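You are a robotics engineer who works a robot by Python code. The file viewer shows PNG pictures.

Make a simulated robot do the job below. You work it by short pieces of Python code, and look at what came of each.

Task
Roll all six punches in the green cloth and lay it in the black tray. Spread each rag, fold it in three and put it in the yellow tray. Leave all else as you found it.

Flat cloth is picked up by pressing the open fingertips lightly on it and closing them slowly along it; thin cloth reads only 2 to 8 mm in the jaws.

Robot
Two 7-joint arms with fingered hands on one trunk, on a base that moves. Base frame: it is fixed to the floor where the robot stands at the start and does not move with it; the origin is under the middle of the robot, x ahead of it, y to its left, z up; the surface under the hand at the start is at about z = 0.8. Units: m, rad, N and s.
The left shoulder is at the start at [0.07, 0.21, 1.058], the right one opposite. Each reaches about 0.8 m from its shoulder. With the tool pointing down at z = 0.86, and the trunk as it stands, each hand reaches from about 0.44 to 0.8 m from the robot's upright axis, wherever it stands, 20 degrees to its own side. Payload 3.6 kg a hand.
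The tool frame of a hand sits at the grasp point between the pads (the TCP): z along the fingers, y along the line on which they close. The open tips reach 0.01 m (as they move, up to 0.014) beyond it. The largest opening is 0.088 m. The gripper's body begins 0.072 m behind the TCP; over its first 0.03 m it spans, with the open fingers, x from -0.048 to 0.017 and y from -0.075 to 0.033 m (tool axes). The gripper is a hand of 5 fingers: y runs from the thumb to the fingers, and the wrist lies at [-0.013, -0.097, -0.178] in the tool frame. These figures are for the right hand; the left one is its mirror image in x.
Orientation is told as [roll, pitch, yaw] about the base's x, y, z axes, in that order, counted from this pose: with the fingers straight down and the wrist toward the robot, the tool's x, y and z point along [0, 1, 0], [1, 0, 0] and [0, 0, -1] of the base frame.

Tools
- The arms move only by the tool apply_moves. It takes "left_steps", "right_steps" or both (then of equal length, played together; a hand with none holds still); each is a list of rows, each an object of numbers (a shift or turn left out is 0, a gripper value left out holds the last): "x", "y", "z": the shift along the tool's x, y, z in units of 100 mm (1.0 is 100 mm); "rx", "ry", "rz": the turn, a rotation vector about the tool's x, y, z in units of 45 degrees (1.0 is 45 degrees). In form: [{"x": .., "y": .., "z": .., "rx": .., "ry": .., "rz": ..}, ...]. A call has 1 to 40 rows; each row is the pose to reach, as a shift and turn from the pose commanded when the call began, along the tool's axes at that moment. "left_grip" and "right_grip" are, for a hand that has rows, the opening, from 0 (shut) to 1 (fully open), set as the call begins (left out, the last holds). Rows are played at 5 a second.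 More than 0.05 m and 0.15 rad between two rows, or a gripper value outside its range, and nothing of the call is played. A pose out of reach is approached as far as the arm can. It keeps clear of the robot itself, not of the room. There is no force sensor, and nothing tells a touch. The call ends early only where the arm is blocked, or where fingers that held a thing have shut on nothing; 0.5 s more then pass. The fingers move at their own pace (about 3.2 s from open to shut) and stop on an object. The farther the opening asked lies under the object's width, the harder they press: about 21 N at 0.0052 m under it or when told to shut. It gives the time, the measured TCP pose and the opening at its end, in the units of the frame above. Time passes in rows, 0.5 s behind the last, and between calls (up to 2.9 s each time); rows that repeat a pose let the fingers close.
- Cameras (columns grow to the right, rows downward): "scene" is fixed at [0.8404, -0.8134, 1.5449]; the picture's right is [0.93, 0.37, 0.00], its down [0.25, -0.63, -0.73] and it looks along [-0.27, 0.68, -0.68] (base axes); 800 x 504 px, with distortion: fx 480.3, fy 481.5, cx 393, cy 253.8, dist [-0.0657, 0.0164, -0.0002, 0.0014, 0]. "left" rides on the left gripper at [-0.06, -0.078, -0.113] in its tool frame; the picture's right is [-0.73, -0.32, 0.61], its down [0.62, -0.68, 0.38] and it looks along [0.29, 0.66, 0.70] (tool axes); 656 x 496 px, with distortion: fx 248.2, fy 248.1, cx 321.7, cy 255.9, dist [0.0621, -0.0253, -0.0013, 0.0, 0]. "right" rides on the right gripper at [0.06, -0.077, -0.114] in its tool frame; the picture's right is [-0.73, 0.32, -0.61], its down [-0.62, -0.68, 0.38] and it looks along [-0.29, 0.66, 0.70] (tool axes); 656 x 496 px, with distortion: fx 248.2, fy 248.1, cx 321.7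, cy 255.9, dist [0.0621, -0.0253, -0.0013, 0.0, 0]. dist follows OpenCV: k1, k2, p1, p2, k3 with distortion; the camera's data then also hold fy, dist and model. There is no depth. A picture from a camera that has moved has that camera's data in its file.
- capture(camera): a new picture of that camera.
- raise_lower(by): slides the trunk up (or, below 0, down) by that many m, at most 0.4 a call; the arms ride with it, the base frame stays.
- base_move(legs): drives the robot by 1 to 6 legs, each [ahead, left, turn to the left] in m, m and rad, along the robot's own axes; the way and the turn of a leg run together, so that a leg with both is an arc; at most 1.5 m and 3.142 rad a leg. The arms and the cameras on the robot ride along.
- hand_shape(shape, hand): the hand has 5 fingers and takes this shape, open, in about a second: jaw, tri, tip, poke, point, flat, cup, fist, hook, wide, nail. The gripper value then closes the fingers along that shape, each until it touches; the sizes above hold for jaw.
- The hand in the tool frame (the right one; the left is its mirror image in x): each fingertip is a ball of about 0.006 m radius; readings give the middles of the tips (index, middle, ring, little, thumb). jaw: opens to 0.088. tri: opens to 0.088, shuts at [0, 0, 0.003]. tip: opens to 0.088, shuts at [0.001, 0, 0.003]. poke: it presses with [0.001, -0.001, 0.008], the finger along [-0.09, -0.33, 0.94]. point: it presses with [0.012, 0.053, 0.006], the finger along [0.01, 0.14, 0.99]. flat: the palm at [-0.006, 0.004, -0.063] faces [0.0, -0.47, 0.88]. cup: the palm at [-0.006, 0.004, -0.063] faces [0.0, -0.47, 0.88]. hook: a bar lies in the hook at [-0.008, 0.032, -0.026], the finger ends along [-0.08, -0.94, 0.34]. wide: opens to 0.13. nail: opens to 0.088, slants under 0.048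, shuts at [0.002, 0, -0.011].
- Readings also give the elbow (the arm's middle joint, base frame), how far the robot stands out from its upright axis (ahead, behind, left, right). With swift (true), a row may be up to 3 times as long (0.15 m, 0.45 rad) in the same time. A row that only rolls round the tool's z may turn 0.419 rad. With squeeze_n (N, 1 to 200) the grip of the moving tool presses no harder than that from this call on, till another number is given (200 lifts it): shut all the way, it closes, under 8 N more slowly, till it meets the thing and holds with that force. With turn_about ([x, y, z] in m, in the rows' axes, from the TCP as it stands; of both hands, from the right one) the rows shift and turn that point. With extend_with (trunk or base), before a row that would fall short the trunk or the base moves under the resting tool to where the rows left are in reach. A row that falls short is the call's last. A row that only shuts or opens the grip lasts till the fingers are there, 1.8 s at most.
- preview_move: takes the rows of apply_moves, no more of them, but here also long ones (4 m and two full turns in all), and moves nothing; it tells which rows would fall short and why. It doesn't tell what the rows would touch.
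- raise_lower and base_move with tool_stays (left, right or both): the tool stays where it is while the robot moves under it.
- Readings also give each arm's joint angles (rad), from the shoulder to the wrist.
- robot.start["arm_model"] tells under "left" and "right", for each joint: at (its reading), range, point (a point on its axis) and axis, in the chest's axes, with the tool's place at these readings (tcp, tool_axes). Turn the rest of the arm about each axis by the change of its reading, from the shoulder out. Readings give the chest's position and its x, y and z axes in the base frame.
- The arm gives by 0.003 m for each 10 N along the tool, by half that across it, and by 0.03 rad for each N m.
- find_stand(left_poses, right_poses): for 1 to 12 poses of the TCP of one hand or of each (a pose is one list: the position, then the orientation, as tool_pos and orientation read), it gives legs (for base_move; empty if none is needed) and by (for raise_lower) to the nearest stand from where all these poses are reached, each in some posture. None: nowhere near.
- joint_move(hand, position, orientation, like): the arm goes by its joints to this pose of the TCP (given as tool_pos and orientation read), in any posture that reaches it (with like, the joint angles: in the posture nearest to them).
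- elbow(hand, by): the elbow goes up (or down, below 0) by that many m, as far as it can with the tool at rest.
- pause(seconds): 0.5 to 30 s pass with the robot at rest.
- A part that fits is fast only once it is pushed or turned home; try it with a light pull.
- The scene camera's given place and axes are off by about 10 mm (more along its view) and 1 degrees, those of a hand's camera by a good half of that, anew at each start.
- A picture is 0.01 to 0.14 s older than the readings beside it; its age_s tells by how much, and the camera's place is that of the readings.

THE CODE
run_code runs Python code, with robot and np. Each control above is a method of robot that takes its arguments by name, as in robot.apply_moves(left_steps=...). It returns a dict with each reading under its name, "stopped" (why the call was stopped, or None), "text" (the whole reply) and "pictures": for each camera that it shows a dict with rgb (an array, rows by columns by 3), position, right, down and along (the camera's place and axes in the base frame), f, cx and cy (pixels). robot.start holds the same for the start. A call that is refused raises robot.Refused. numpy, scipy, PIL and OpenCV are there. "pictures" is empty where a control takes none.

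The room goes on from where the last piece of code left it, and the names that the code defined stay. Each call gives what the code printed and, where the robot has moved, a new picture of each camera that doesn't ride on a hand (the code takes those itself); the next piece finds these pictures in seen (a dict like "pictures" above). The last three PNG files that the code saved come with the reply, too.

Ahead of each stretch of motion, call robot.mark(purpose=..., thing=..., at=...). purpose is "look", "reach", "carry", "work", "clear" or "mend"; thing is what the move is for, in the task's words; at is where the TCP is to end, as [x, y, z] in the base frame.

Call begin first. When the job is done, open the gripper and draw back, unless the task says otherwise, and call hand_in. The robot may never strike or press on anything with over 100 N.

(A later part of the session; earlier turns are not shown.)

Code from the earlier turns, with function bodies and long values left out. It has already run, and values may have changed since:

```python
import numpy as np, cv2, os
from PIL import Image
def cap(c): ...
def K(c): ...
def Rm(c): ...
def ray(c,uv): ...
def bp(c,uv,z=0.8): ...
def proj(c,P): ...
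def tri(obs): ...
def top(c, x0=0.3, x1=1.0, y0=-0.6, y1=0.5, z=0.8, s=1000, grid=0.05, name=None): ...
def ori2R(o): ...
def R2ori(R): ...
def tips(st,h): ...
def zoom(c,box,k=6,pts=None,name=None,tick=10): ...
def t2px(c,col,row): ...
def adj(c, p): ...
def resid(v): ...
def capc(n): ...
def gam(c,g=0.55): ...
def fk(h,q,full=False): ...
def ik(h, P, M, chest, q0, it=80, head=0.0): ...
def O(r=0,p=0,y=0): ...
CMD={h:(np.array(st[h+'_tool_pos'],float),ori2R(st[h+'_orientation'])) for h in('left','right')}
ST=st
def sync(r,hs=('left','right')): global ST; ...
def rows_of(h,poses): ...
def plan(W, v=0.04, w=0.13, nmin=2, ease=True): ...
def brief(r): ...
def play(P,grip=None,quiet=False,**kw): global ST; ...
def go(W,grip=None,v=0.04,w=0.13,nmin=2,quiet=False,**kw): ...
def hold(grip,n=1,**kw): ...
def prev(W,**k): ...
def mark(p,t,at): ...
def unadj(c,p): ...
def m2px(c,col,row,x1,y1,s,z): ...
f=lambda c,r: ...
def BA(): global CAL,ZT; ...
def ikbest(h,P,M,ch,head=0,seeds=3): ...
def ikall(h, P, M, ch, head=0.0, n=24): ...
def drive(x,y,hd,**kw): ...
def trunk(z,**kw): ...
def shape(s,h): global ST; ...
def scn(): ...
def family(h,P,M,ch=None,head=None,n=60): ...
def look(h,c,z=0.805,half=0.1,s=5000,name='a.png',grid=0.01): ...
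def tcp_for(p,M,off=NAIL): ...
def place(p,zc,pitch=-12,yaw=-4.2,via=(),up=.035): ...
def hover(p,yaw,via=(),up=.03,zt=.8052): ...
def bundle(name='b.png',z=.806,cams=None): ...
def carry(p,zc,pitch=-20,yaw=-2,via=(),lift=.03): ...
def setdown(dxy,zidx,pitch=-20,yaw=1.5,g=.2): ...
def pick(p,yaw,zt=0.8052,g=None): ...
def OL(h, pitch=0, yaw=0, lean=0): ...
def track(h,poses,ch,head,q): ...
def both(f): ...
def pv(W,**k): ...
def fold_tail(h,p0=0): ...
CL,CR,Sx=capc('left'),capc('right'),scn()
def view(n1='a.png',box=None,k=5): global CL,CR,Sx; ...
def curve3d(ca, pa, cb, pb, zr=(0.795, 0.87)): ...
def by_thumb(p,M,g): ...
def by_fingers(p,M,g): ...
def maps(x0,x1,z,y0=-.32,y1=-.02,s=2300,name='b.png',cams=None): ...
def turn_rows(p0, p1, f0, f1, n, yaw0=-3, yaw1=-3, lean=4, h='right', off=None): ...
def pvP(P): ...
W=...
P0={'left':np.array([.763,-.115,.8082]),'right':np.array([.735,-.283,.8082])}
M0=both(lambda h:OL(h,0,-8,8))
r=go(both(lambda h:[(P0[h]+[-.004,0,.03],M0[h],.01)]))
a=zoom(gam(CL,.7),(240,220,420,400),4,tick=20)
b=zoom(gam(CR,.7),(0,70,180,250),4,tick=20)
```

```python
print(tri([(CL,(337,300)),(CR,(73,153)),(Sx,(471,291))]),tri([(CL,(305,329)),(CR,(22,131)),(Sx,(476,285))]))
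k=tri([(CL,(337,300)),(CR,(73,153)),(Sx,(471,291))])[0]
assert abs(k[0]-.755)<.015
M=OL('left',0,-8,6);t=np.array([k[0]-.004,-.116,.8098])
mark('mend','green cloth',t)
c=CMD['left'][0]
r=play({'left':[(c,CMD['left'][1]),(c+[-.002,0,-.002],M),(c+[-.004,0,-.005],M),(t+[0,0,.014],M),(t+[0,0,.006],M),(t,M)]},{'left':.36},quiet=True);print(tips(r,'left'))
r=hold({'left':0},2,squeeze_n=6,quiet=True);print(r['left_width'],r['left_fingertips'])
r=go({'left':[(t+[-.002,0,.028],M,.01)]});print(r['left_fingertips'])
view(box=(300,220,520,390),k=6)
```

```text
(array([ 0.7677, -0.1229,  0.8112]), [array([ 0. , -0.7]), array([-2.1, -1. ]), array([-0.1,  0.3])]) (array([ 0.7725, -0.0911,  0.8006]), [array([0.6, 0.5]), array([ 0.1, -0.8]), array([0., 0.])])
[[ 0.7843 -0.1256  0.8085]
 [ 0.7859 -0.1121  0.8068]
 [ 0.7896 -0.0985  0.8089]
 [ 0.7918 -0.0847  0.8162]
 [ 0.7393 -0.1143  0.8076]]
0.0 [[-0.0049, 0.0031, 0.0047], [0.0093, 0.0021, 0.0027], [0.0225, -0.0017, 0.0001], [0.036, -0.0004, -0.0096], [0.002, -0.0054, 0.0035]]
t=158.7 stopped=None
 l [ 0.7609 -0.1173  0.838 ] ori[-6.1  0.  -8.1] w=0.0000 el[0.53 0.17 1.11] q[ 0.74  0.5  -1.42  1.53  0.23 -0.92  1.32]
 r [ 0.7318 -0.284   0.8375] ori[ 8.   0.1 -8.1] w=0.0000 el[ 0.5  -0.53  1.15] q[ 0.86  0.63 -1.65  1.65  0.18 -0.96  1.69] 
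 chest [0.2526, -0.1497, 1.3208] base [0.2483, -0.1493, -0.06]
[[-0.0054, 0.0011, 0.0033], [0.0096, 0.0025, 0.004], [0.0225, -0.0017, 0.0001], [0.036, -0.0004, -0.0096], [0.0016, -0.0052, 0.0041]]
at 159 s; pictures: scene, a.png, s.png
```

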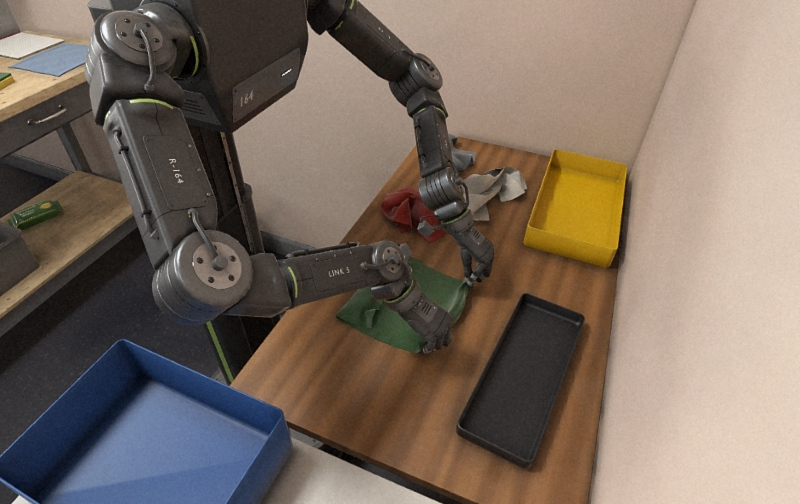

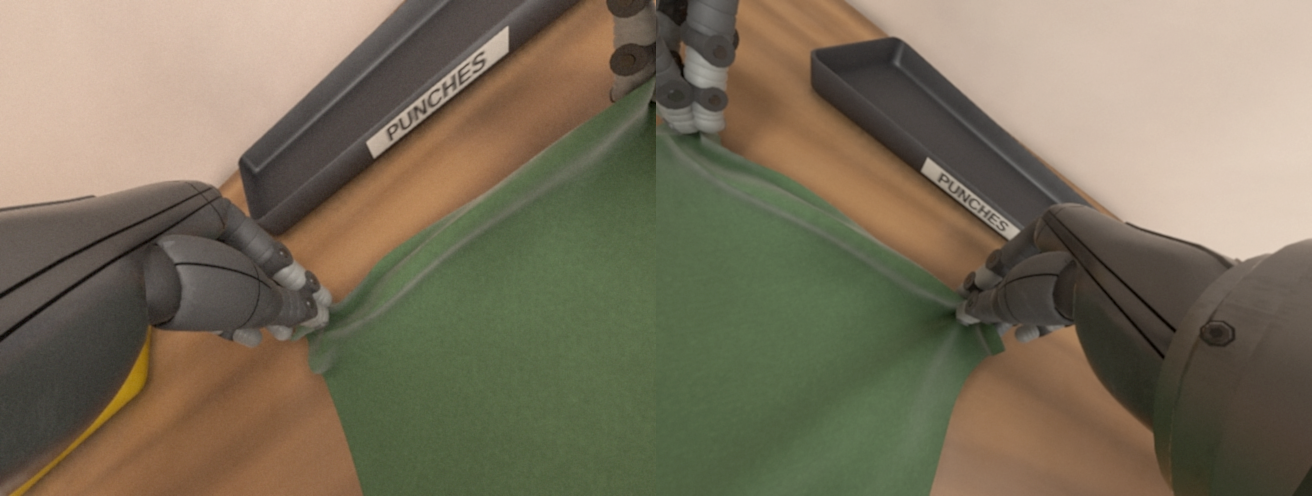

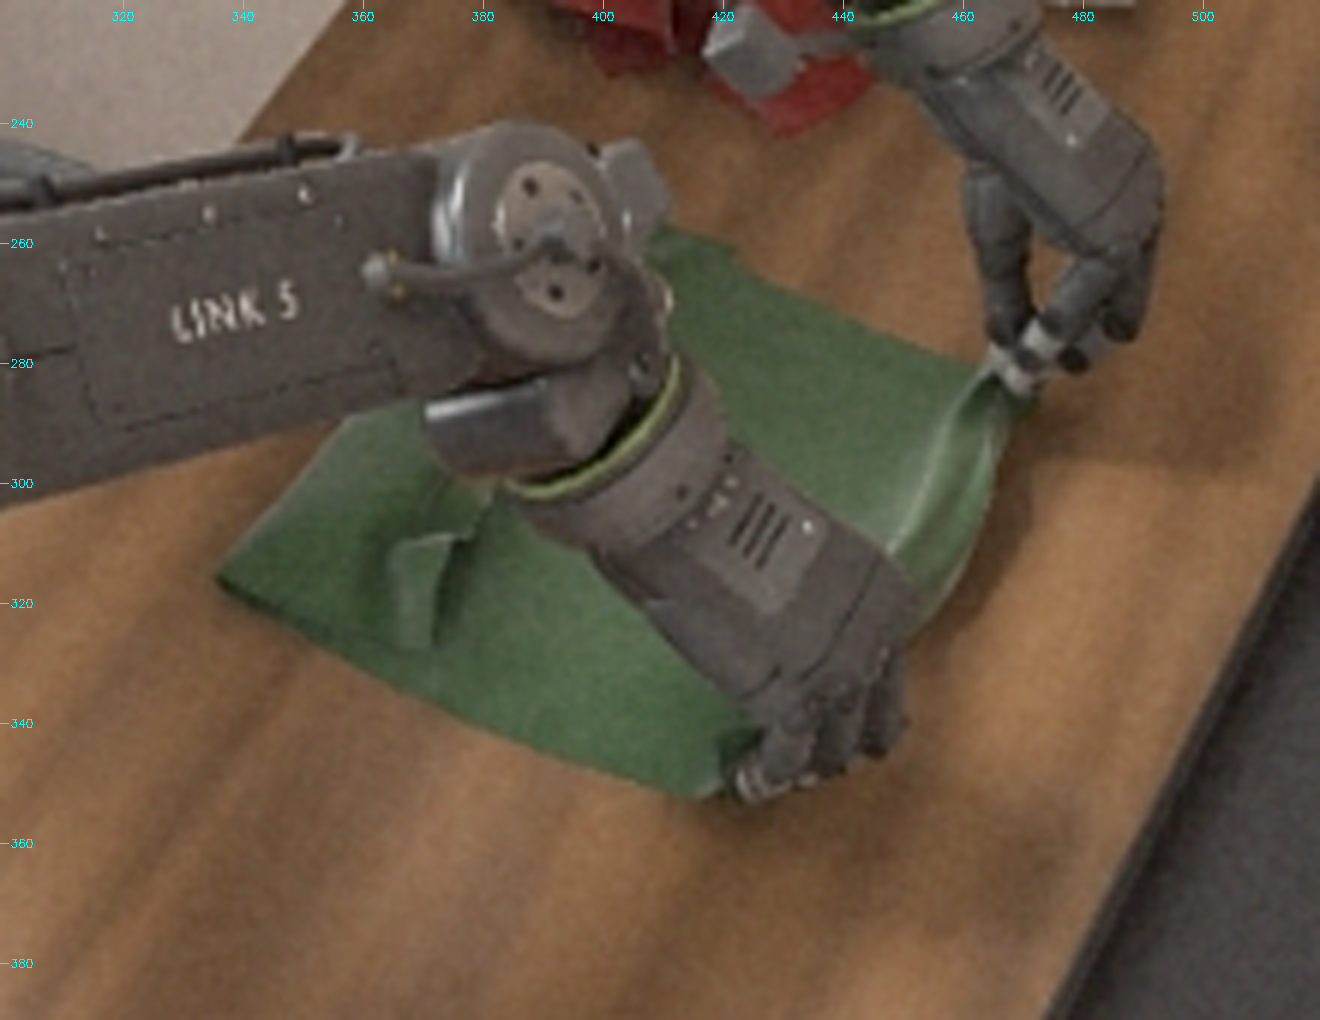

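```python
n=np.array([np.cos(np.radians(6)),-np.sin(np.radians(6)),0]);a=np.array([np.sin(np.radians(6)),np.cos(np.radians(6)),0]);F=np.array([.595,-.19,.806])
AL={'left':.090,'right':-.079};RR={'left':1.0,'right':.95}
def arc(h):
    W=[]
    for ang,r_,p in [(45,.152,-3),(80,.146,-10),(115,.138,-18),(150,.134,-28),(170,.135,-32)]:
        W.append((F+a*AL[h]+RR[h]*r_*(n*np.cos(np.radians(ang))+np.array([0,0,1])*np.sin(np.radians(ang))),OL(h,p,-7,8),.022))
    return W
W=both(arc);print(W['left'][-1][0],W['right'][-1][0])
ok=pv(W)
```

```text
[ 0.4722 -0.0866  0.8294] [ 0.4611 -0.2554  0.8283]
19 ['every row is in reach']
at 159 s; pictures: scene
```

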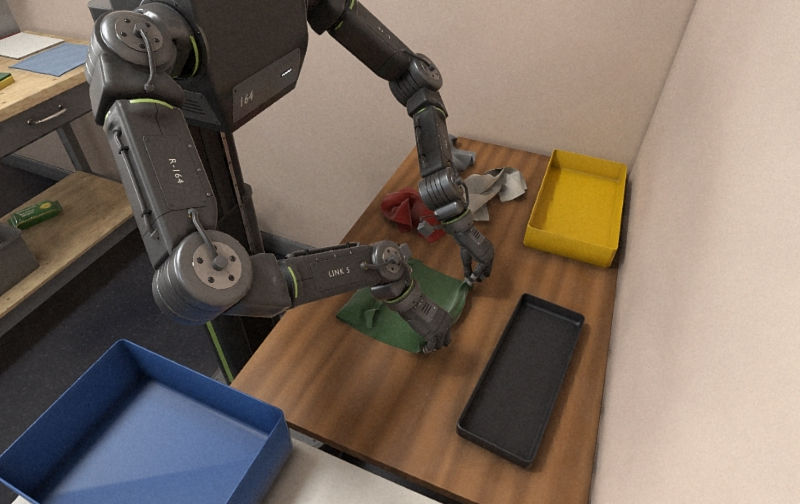

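```python
mark('work','green cloth',W['right'][-1][0])
r=go(W);view(box=(270,200,450,360),k=7)
```

```text
t=163.8 stopped=None
 l [ 0.4715 -0.0871  0.8297] ori[ -7.9 -31.7  -6.9] w=0.0000 el[0.3  0.23 1.07] q[-0.19  0.67 -1.4   1.86 -1.41 -1.19  2.  ]
 r [ 0.4612 -0.2558  0.8277] ori[  7.8 -31.9  -7. ] w=0.0000 el[ 0.22 -0.52  1.07] q[-0.34  0.63 -1.24  1.85 -1.47 -1.2   2.01] 
 chest [0.2491, -0.1493, 1.3203] base [0.2482, -0.1493, -0.06]
at 164 s; pictures: scene, a.png, s.png
```

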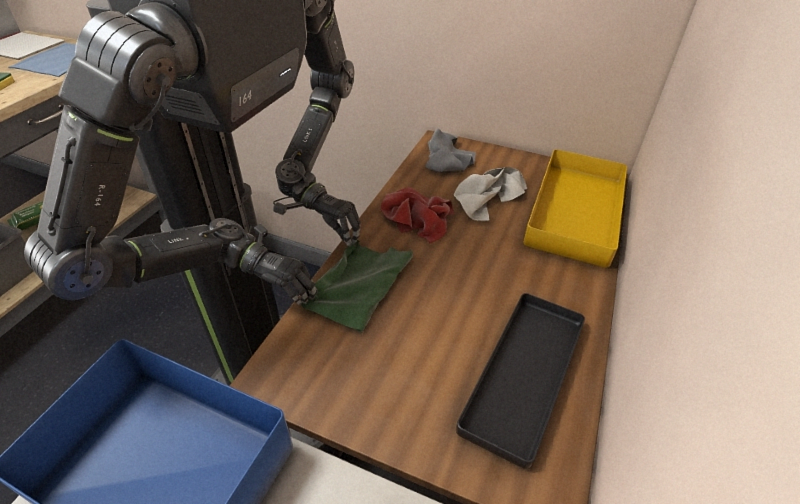

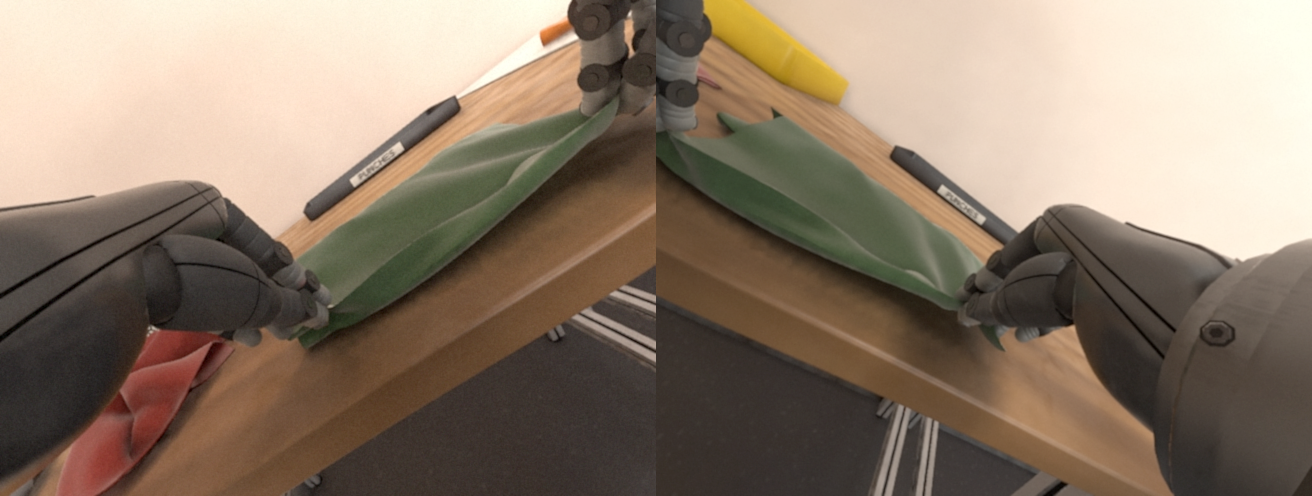

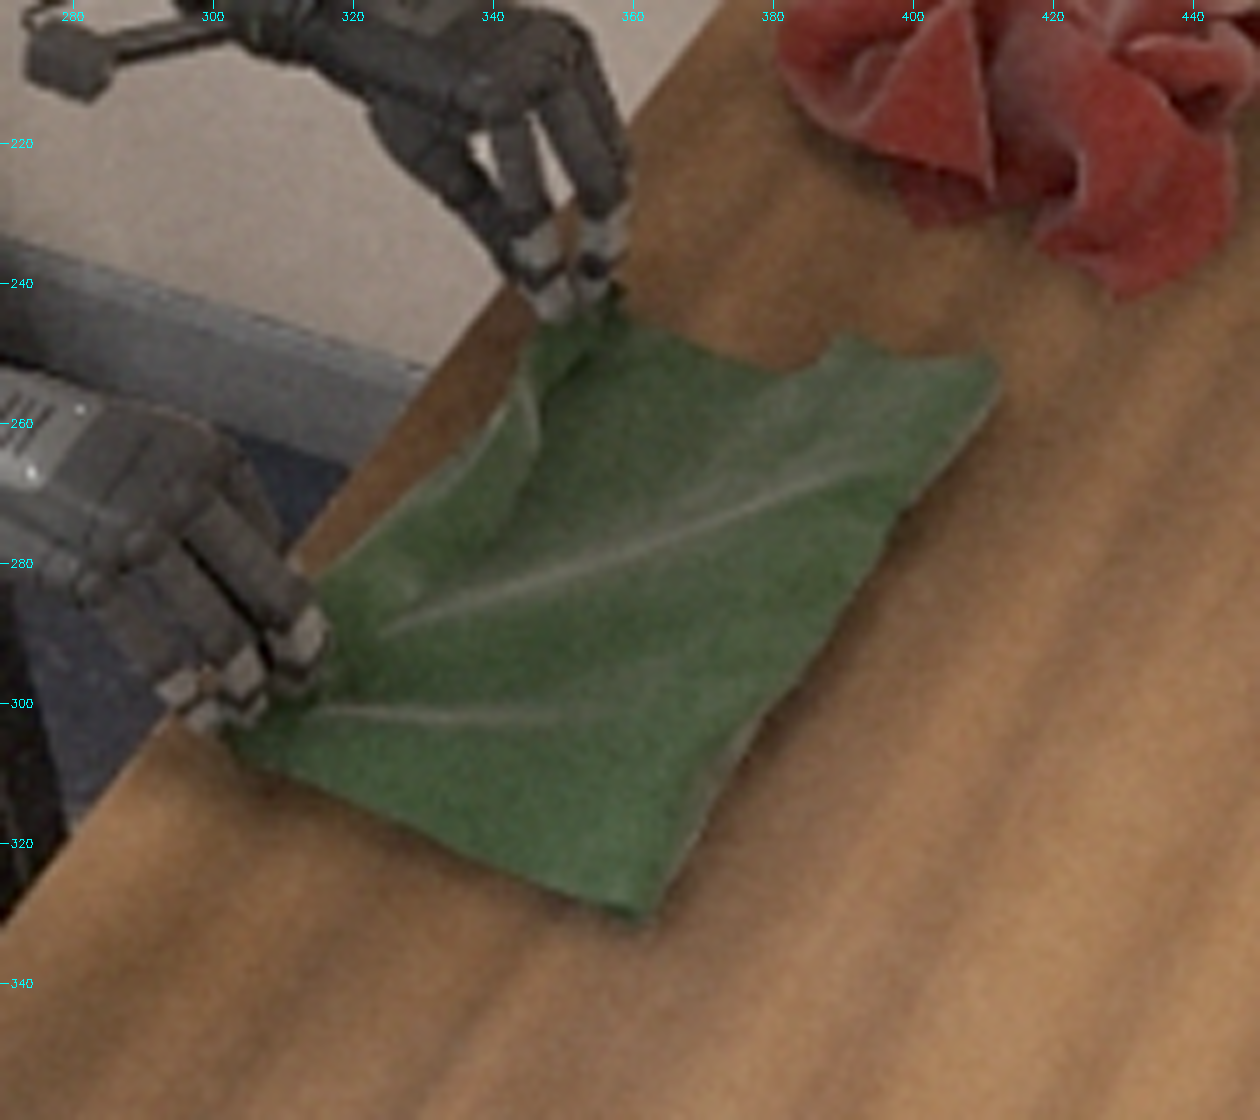

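```python
top(gam(Sx,.7),.40,.68,-.34,0,z=.812,s=3200,grid=.02,name='a.png');
```

```text
at 164 s; pictures: a.png
```

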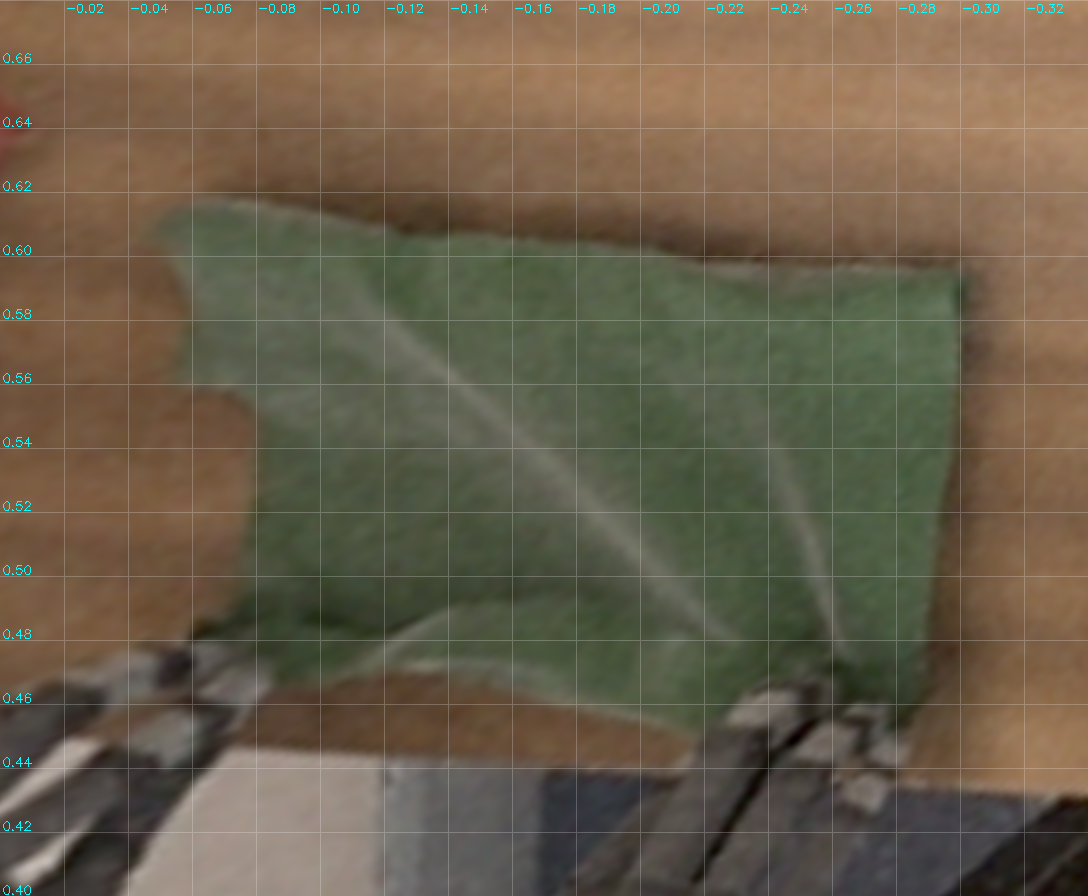

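```python
Ml,Mr=OL('left',-30,-4,8),OL('right',-30,-4,8)
W={'left':[((.460,-.067,.822),Ml,.008)],'right':[((.460,-.237,.822),Mr,.008)]}
W2={'left':[((.432,-.065,.820),Ml,.01),((.44,-.05,.86),OL('left',-22,-4,8),.02),((.56,.02,.90),OL('left',-10,-4,8))],
    'right':[((.432,-.235,.820),Mr,.01),((.44,-.23,.86),OL('right',-22,-4,8),.02),((.56,-.20,.875),OL('right',-10,-4,4))]}
assert pv({h:W[h]+W2[h] for h in W})
go(W,quiet=True)
mark('clear','green cloth',W2['right'][-1][0])
hold({'left':.15,'right':.15},1,quiet=True)
r=go(W2);view(box=(270,200,450,360),k=7)
maps(.40,.66,.812,y0=-.33,y1=-.03,cams=(CR,Sx))
```

```text
14 ['every row is in reach']
t=170.0 stopped=None
 l [0.5595 0.02   0.8996] ori[-8.2 -9.9 -4. ] w=0.0130 el[0.34 0.32 1.16] q[-0.12  1.12 -1.01  2.35 -0.47 -0.99  1.61]
 r [ 0.5607 -0.2007  0.8743] ori[ 3.9 -9.9 -4.2] w=0.0128 el[ 0.27 -0.46  1.03] q[-0.18  0.4  -0.98  2.1  -0.63 -1.23  1.16] 
 chest [0.25, -0.1484, 1.3206] base [0.2483, -0.1493, -0.06]
at 170 s; pictures: scene, a.png, s.png, b.png
```

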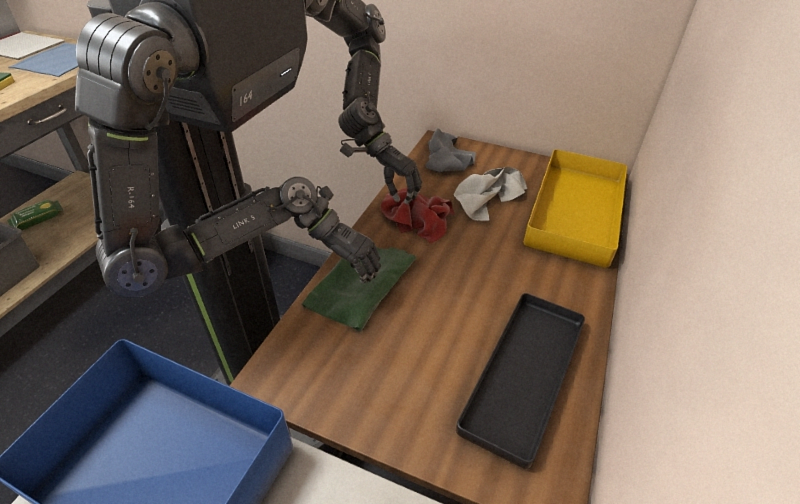

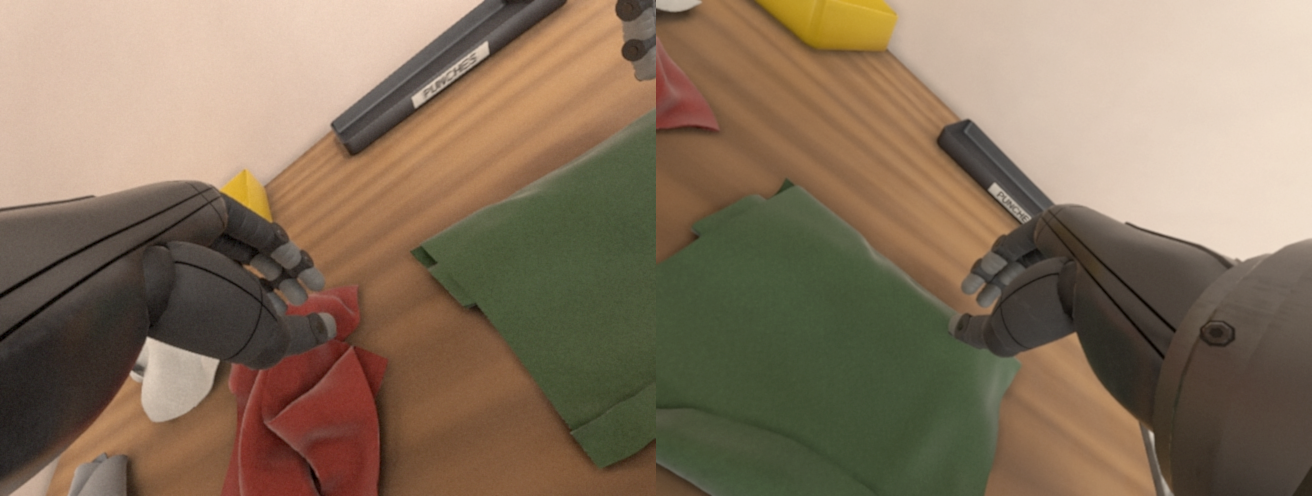

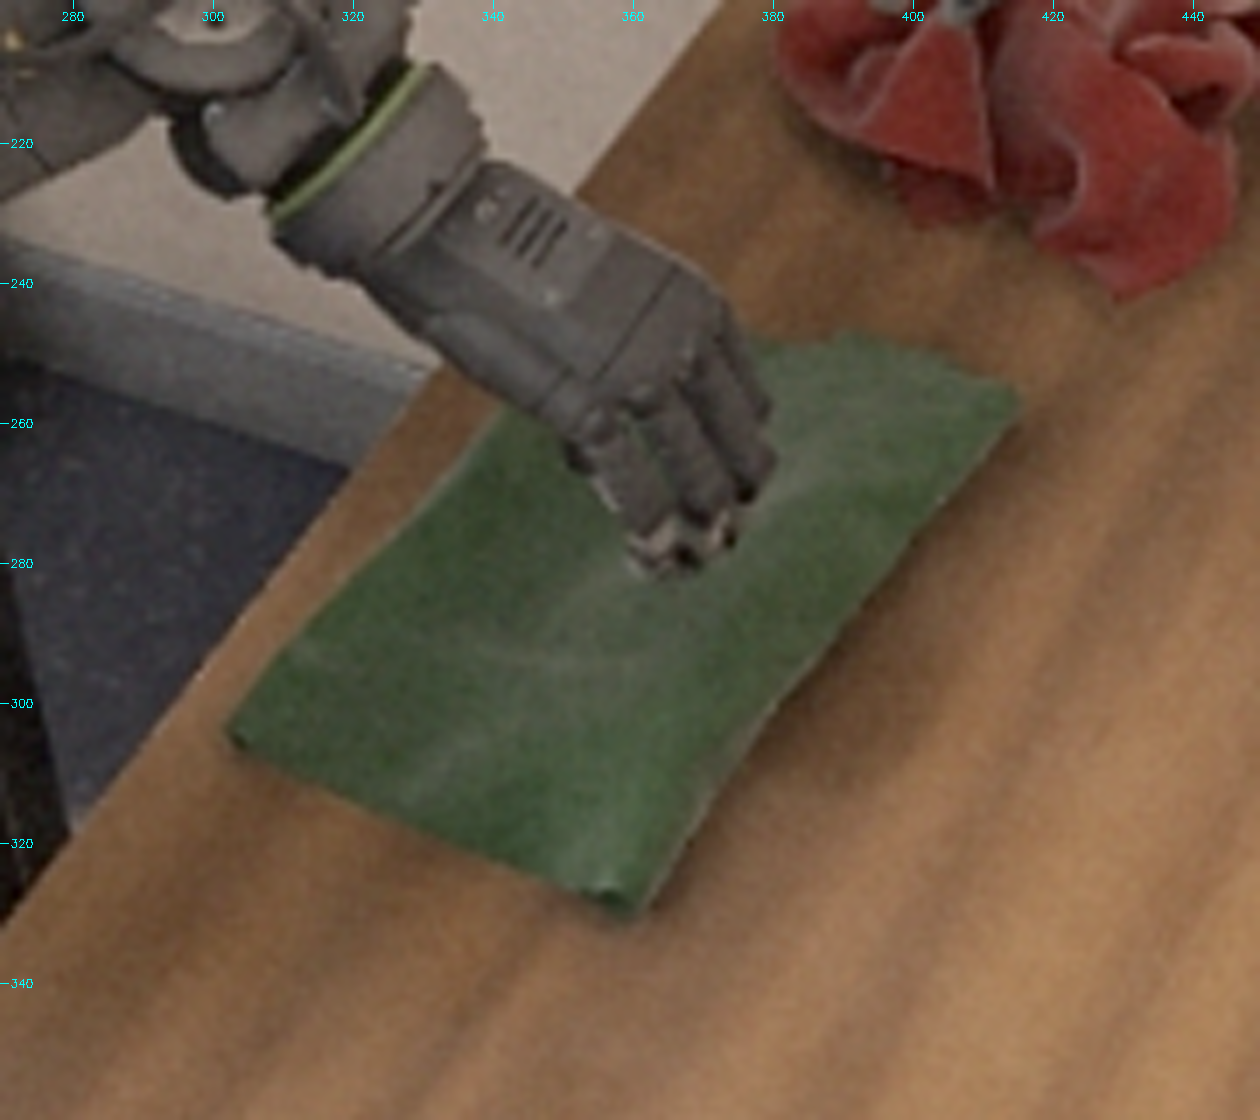

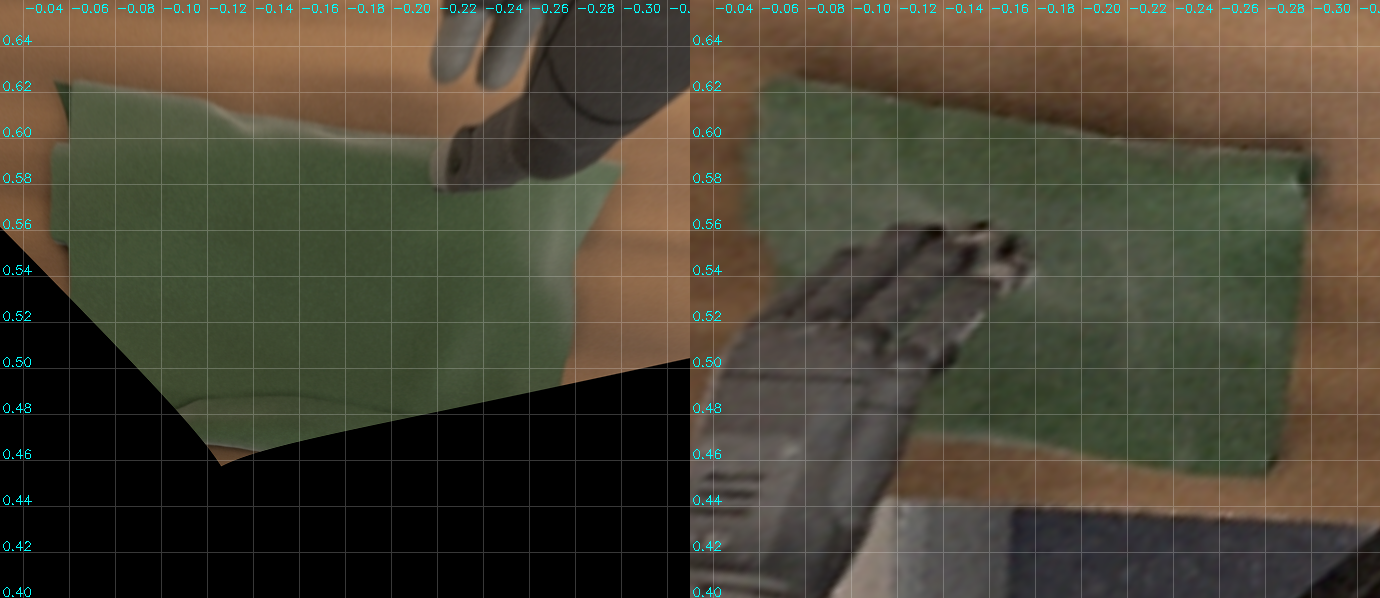

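```python
mark('reach','green cloth roll',(.50,-.18,.82))
r=shape('flat','right');print(r['right_fingertips'],r['right_width'])
ft=np.array(r['right_fingertips']);nrm=np.array([0,-.47,.88]);nrm/=np.linalg.norm(nrm);al=np.array([0,nrm[2],-nrm[1]]);palm=np.array([-.006,.004,-.063])
print(np.c_[ft[:,0],(ft-palm)@al,(ft-palm)@nrm])
view(box=(270,200,450,360),k=7)
```

```text
[[0.0093, 0.0777, -0.0176], [-0.0085, 0.0828, -0.0097], [-0.0271, 0.0759, -0.014], [-0.0463, 0.0583, -0.0246], [0.0375, 0.0455, -0.0377]] 0.0806
[[ 0.0093  0.0864  0.0053]
 [-0.0085  0.0946  0.0099]
 [-0.0271  0.0865  0.0093]
 [-0.0463  0.066   0.0083]
 [ 0.0375  0.0485  0.0028]]
at 171 s; pictures: scene, a.png, s.png
```

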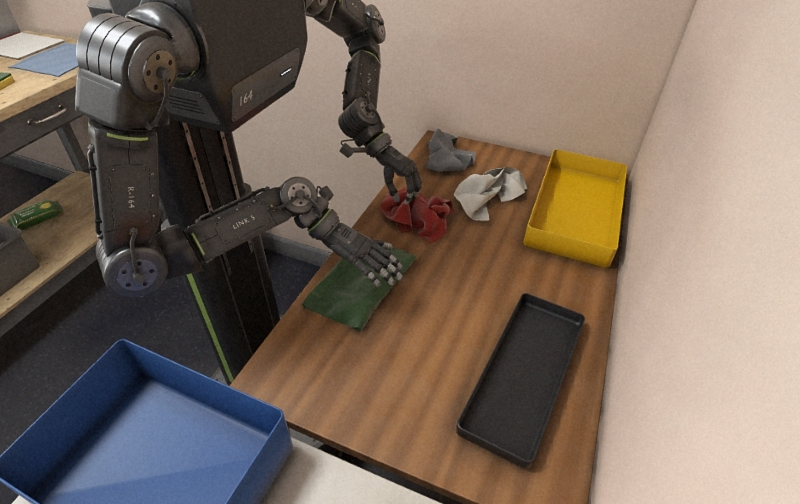

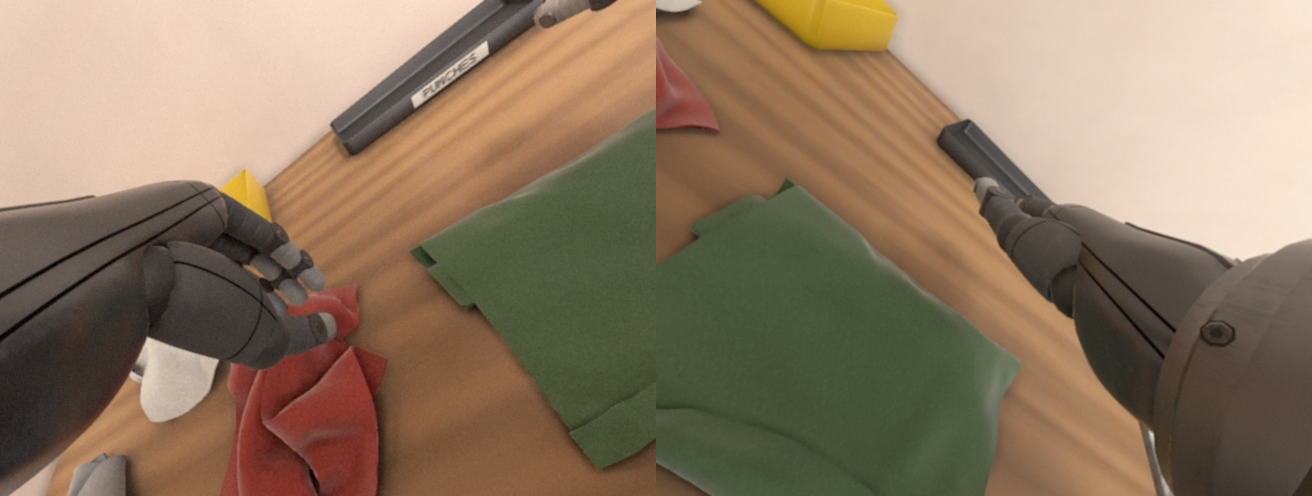

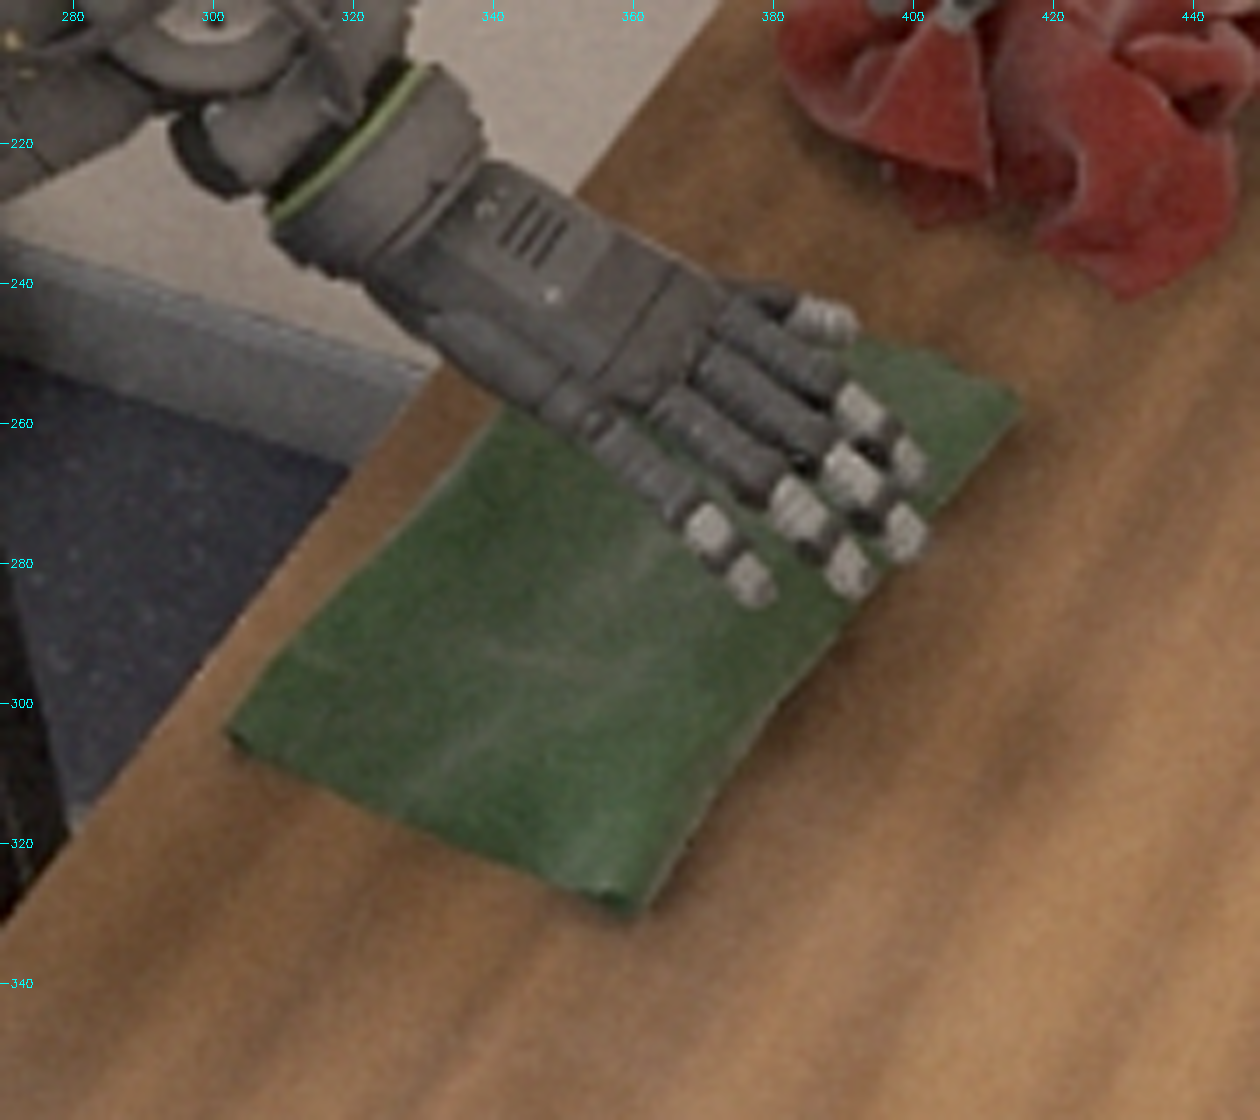

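```python
FT=ft[1].copy();Mf=OL('right',-25,-6,-4)
def flat_at(x,y,z,M=None):
    M=Mf if M is None else M
    return np.array([x,y,z])-M@FT
W={'right':[(flat_at(.600,-.182,.850),Mf,.025),(flat_at(.598,-.182,.8225),Mf,.006)]}
print(W['right'][-1][0], W['right'][-1][0]+Mf@np.array([.06,-.077,-.114]))
W2={'right':W['right']+[(flat_at(.71,-.194,.812),Mf,.01),(flat_at(.66,-.19,.84),Mf),(flat_at(.655,-.19,.822),Mf),(flat_at(.82,-.2,.812),Mf)]}
assert pv(W2)
r=go(W);print(np.array(r['right_tool_pos'])-CMD['right'][0]);print(np.array(r['right_fingertips'])-ft);print(tips(r,'right'))
view(box=(270,200,450,360),k=7)
```

```text
[ 0.5285 -0.1668  0.7782] [ 0.4201 -0.0873  0.8449]
37 ['every row is in reach']
t=173.3 stopped=None
 l [0.5594 0.0196 0.899 ] ori[-8.2 -9.9 -4. ] w=0.0130 el[0.34 0.32 1.16] q[-0.12  1.11 -1.01  2.34 -0.47 -0.99  1.61]
 r [ 0.5287 -0.1671  0.7775] ori[ -4. -25.  -6.] w=0.0806 el[ 0.25 -0.39  1.02] q[-0.23  0.18 -1.11  1.51 -1.3  -1.16  1.67] 
 chest [0.2499, -0.148, 1.3206] base [0.2482, -0.1493, -0.06]
[ 0.0002 -0.0003 -0.0007]
[[ 0.0011  0.0035 -0.004 ]
 [-0.0011  0.0039 -0.0033]
 [ 0.0008  0.006  -0.0052]
 [ 0.0002  0.0053 -0.0052]
 [-0.0031  0.0017 -0.0026]]
[[ 0.5944 -0.1621  0.8307]
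 [ 0.6002 -0.1834  0.8265]
 [ 0.5911 -0.1987  0.8311]
 [ 0.5676 -0.2153  0.8342]
 [ 0.5593 -0.133   0.8317]]
at 173 s; pictures: scene, a.png, s.png
```

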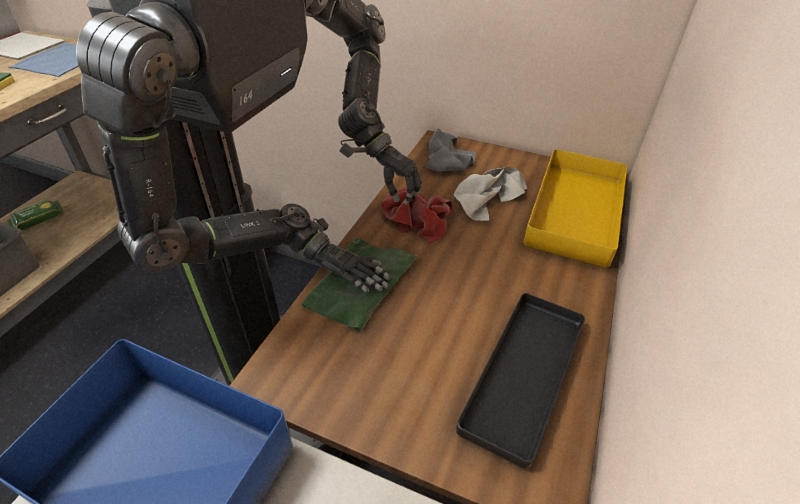

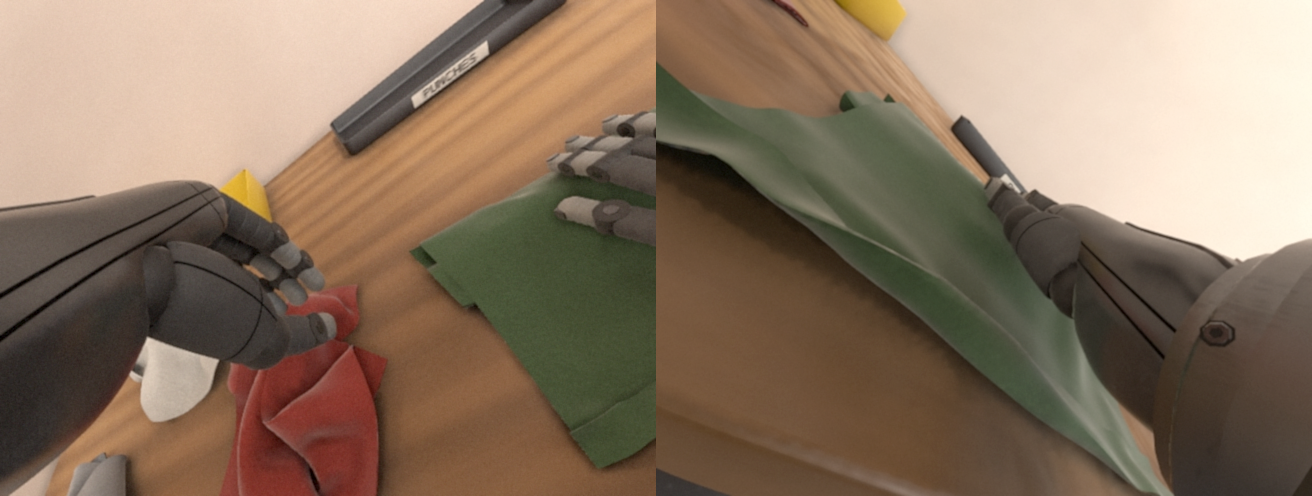

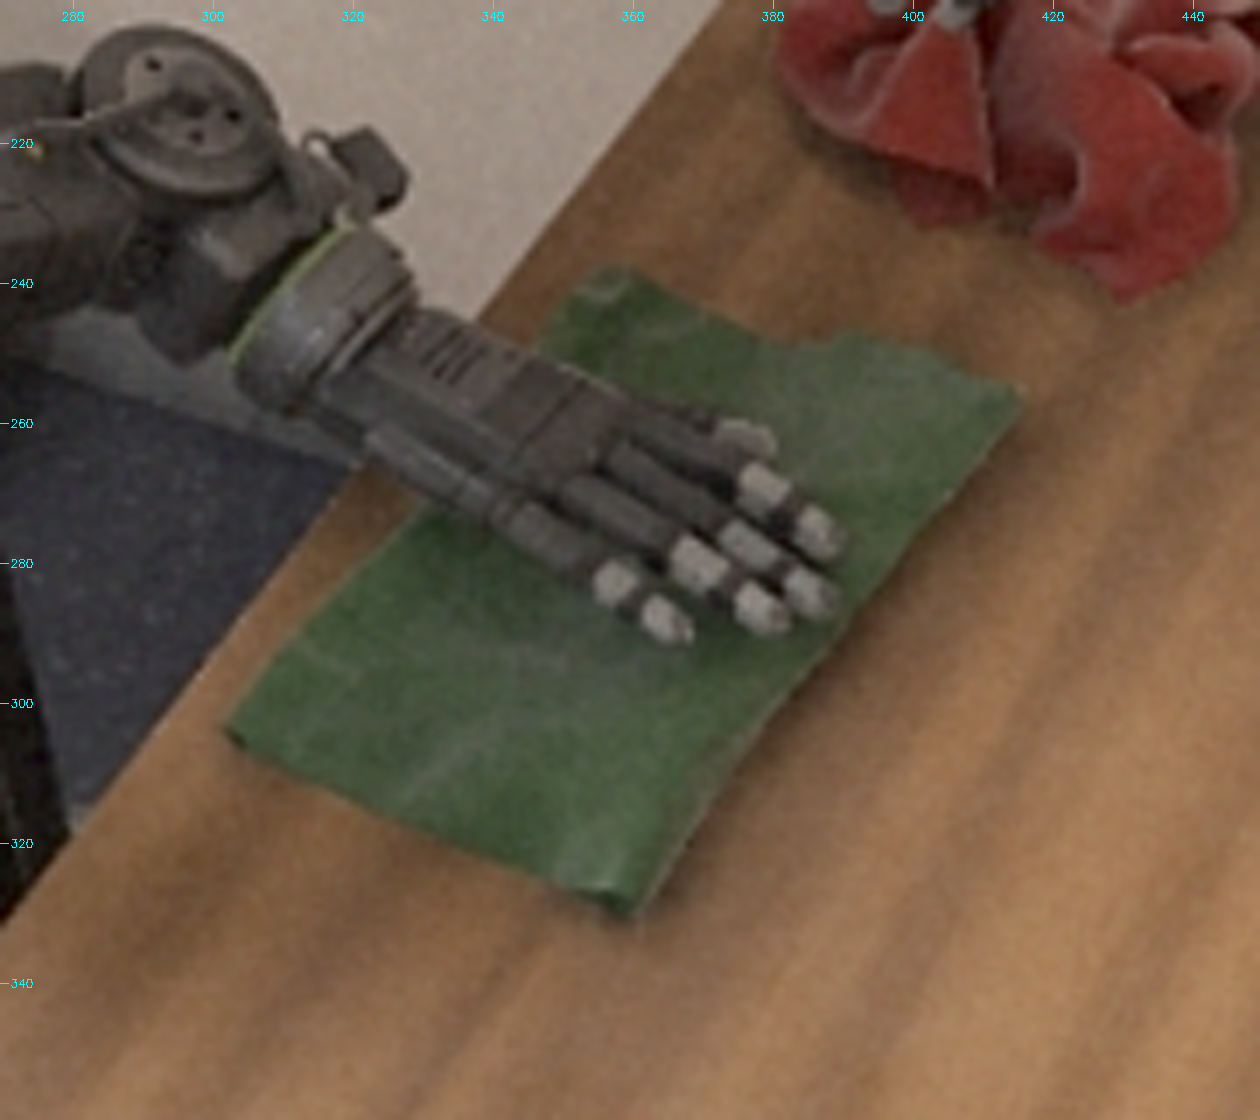

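```python
ft1=np.array(ST['right_fingertips']);FT=ft1[1].copy()
mark('work','green cloth roll',flat_at(.65,-.188,.817))
r=go({'right':[(flat_at(.601,-.1835,.8205),Mf,.004)]},quiet=True);print(np.array(r['right_tool_pos'])-CMD['right'][0]);print(tips(r,'right'))
r=go({'right':[(flat_at(.650,-.1885,.8165),Mf,.007)]});print(np.array(r['right_tool_pos'])-CMD['right'][0]);print(tips(r,'right'))
view(box=(280,210,460,360),k=7)
```

```text
[ 0.0005 -0.     -0.0004]
[[ 0.5953 -0.1622  0.8248]
 [ 0.6014 -0.1825  0.826 ]
 [ 0.5923 -0.1989  0.8248]
 [ 0.5688 -0.2155  0.8279]
 [ 0.5605 -0.1332  0.8253]]
t=176.9 stopped=None
 l [0.559  0.0198 0.8992] ori[ -8.2 -10.   -4. ] w=0.0130 el[0.34 0.32 1.16] q[-0.12  1.11 -1.01  2.34 -0.47 -0.99  1.61]
 r [ 0.5786 -0.172   0.7686] ori[ -3.6 -25.4  -6. ] w=0.0806 el[ 0.28 -0.38  1.01] q[-0.12  0.16 -1.08  1.42 -1.23 -1.09  1.67] 
 chest [0.2491, -0.1478, 1.3209] base [0.2482, -0.1493, -0.06]
[0.0001 0.0003 0.0011]
[[ 0.6439 -0.1668  0.8208]
 [ 0.6524 -0.1869  0.8243]
 [ 0.6407 -0.2037  0.8225]
 [ 0.6154 -0.2196  0.8218]
 [ 0.6097 -0.1391  0.8229]]
at 177 s; pictures: scene, a.png, s.png
```

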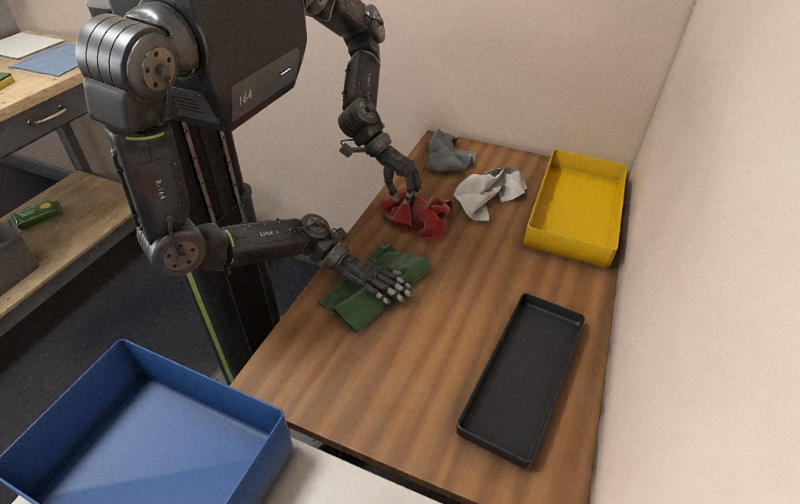

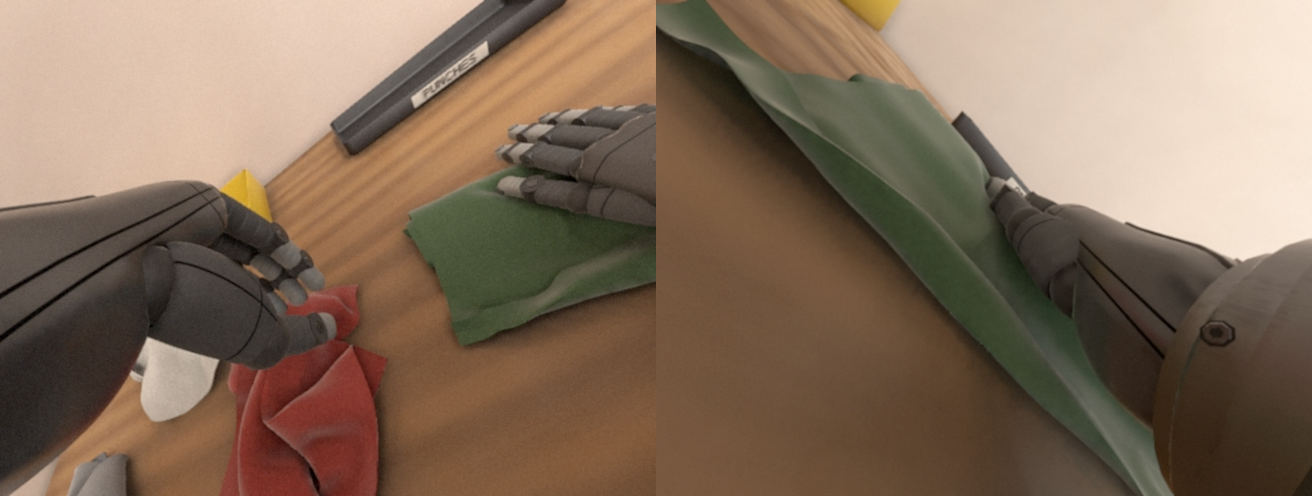

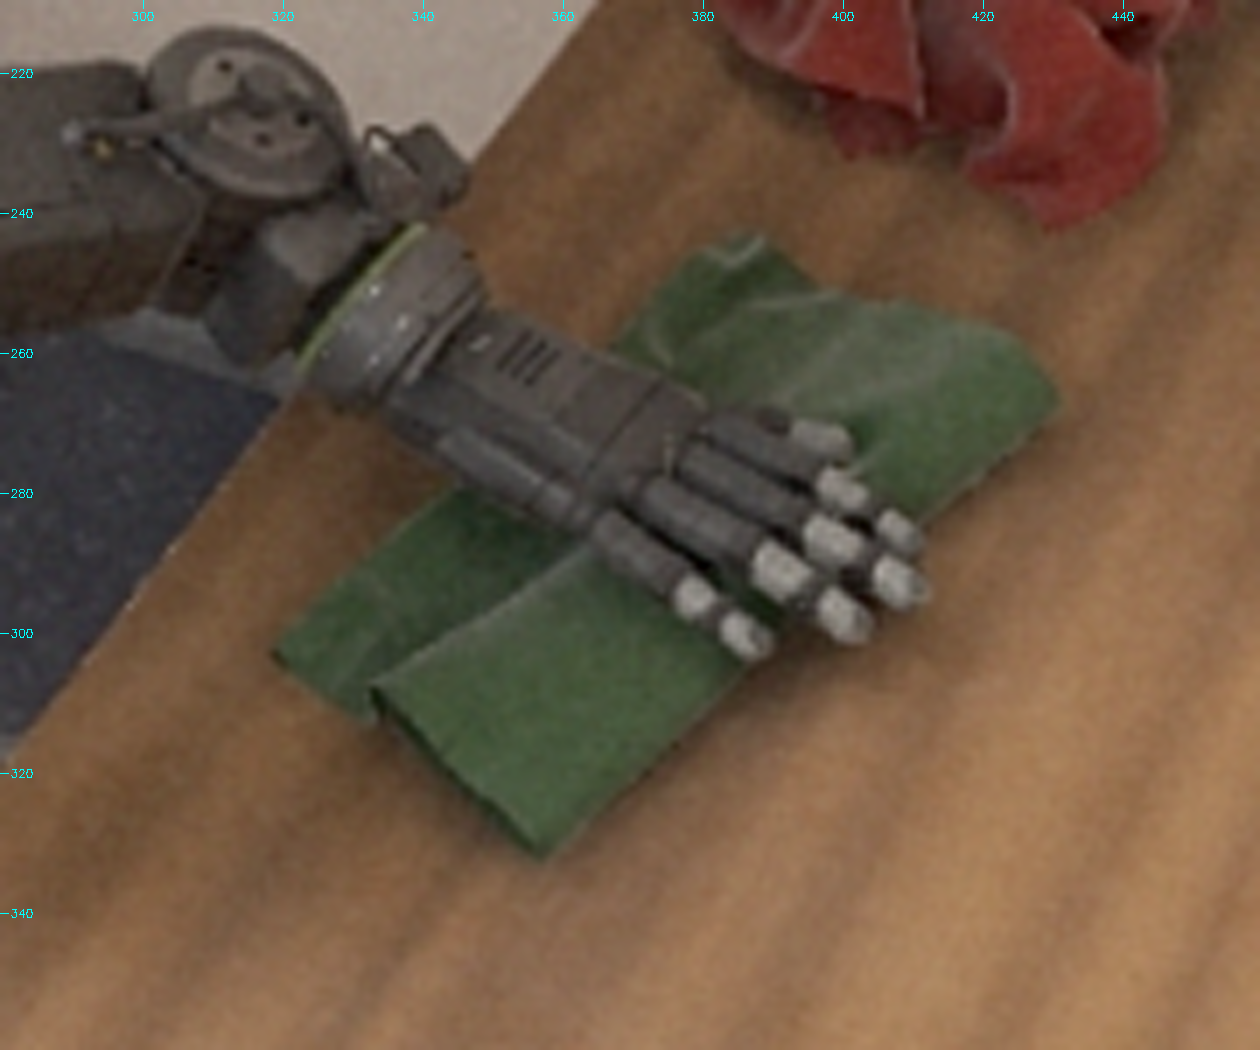

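```python
maps(.44,.72,.810,y0=-.33,y1=-.03,cams=(CL,Sx))
a=zoom(gam(CL,.6),(380,90,656,370),3,tick=20);b=zoom(gam(Sx,.6),(305,260,398,353),9)
Image.fromarray(np.hstack([a[:830],b[:830]])).save('a.png')
```

```text
at 177 s; pictures: b.png, a.png
```

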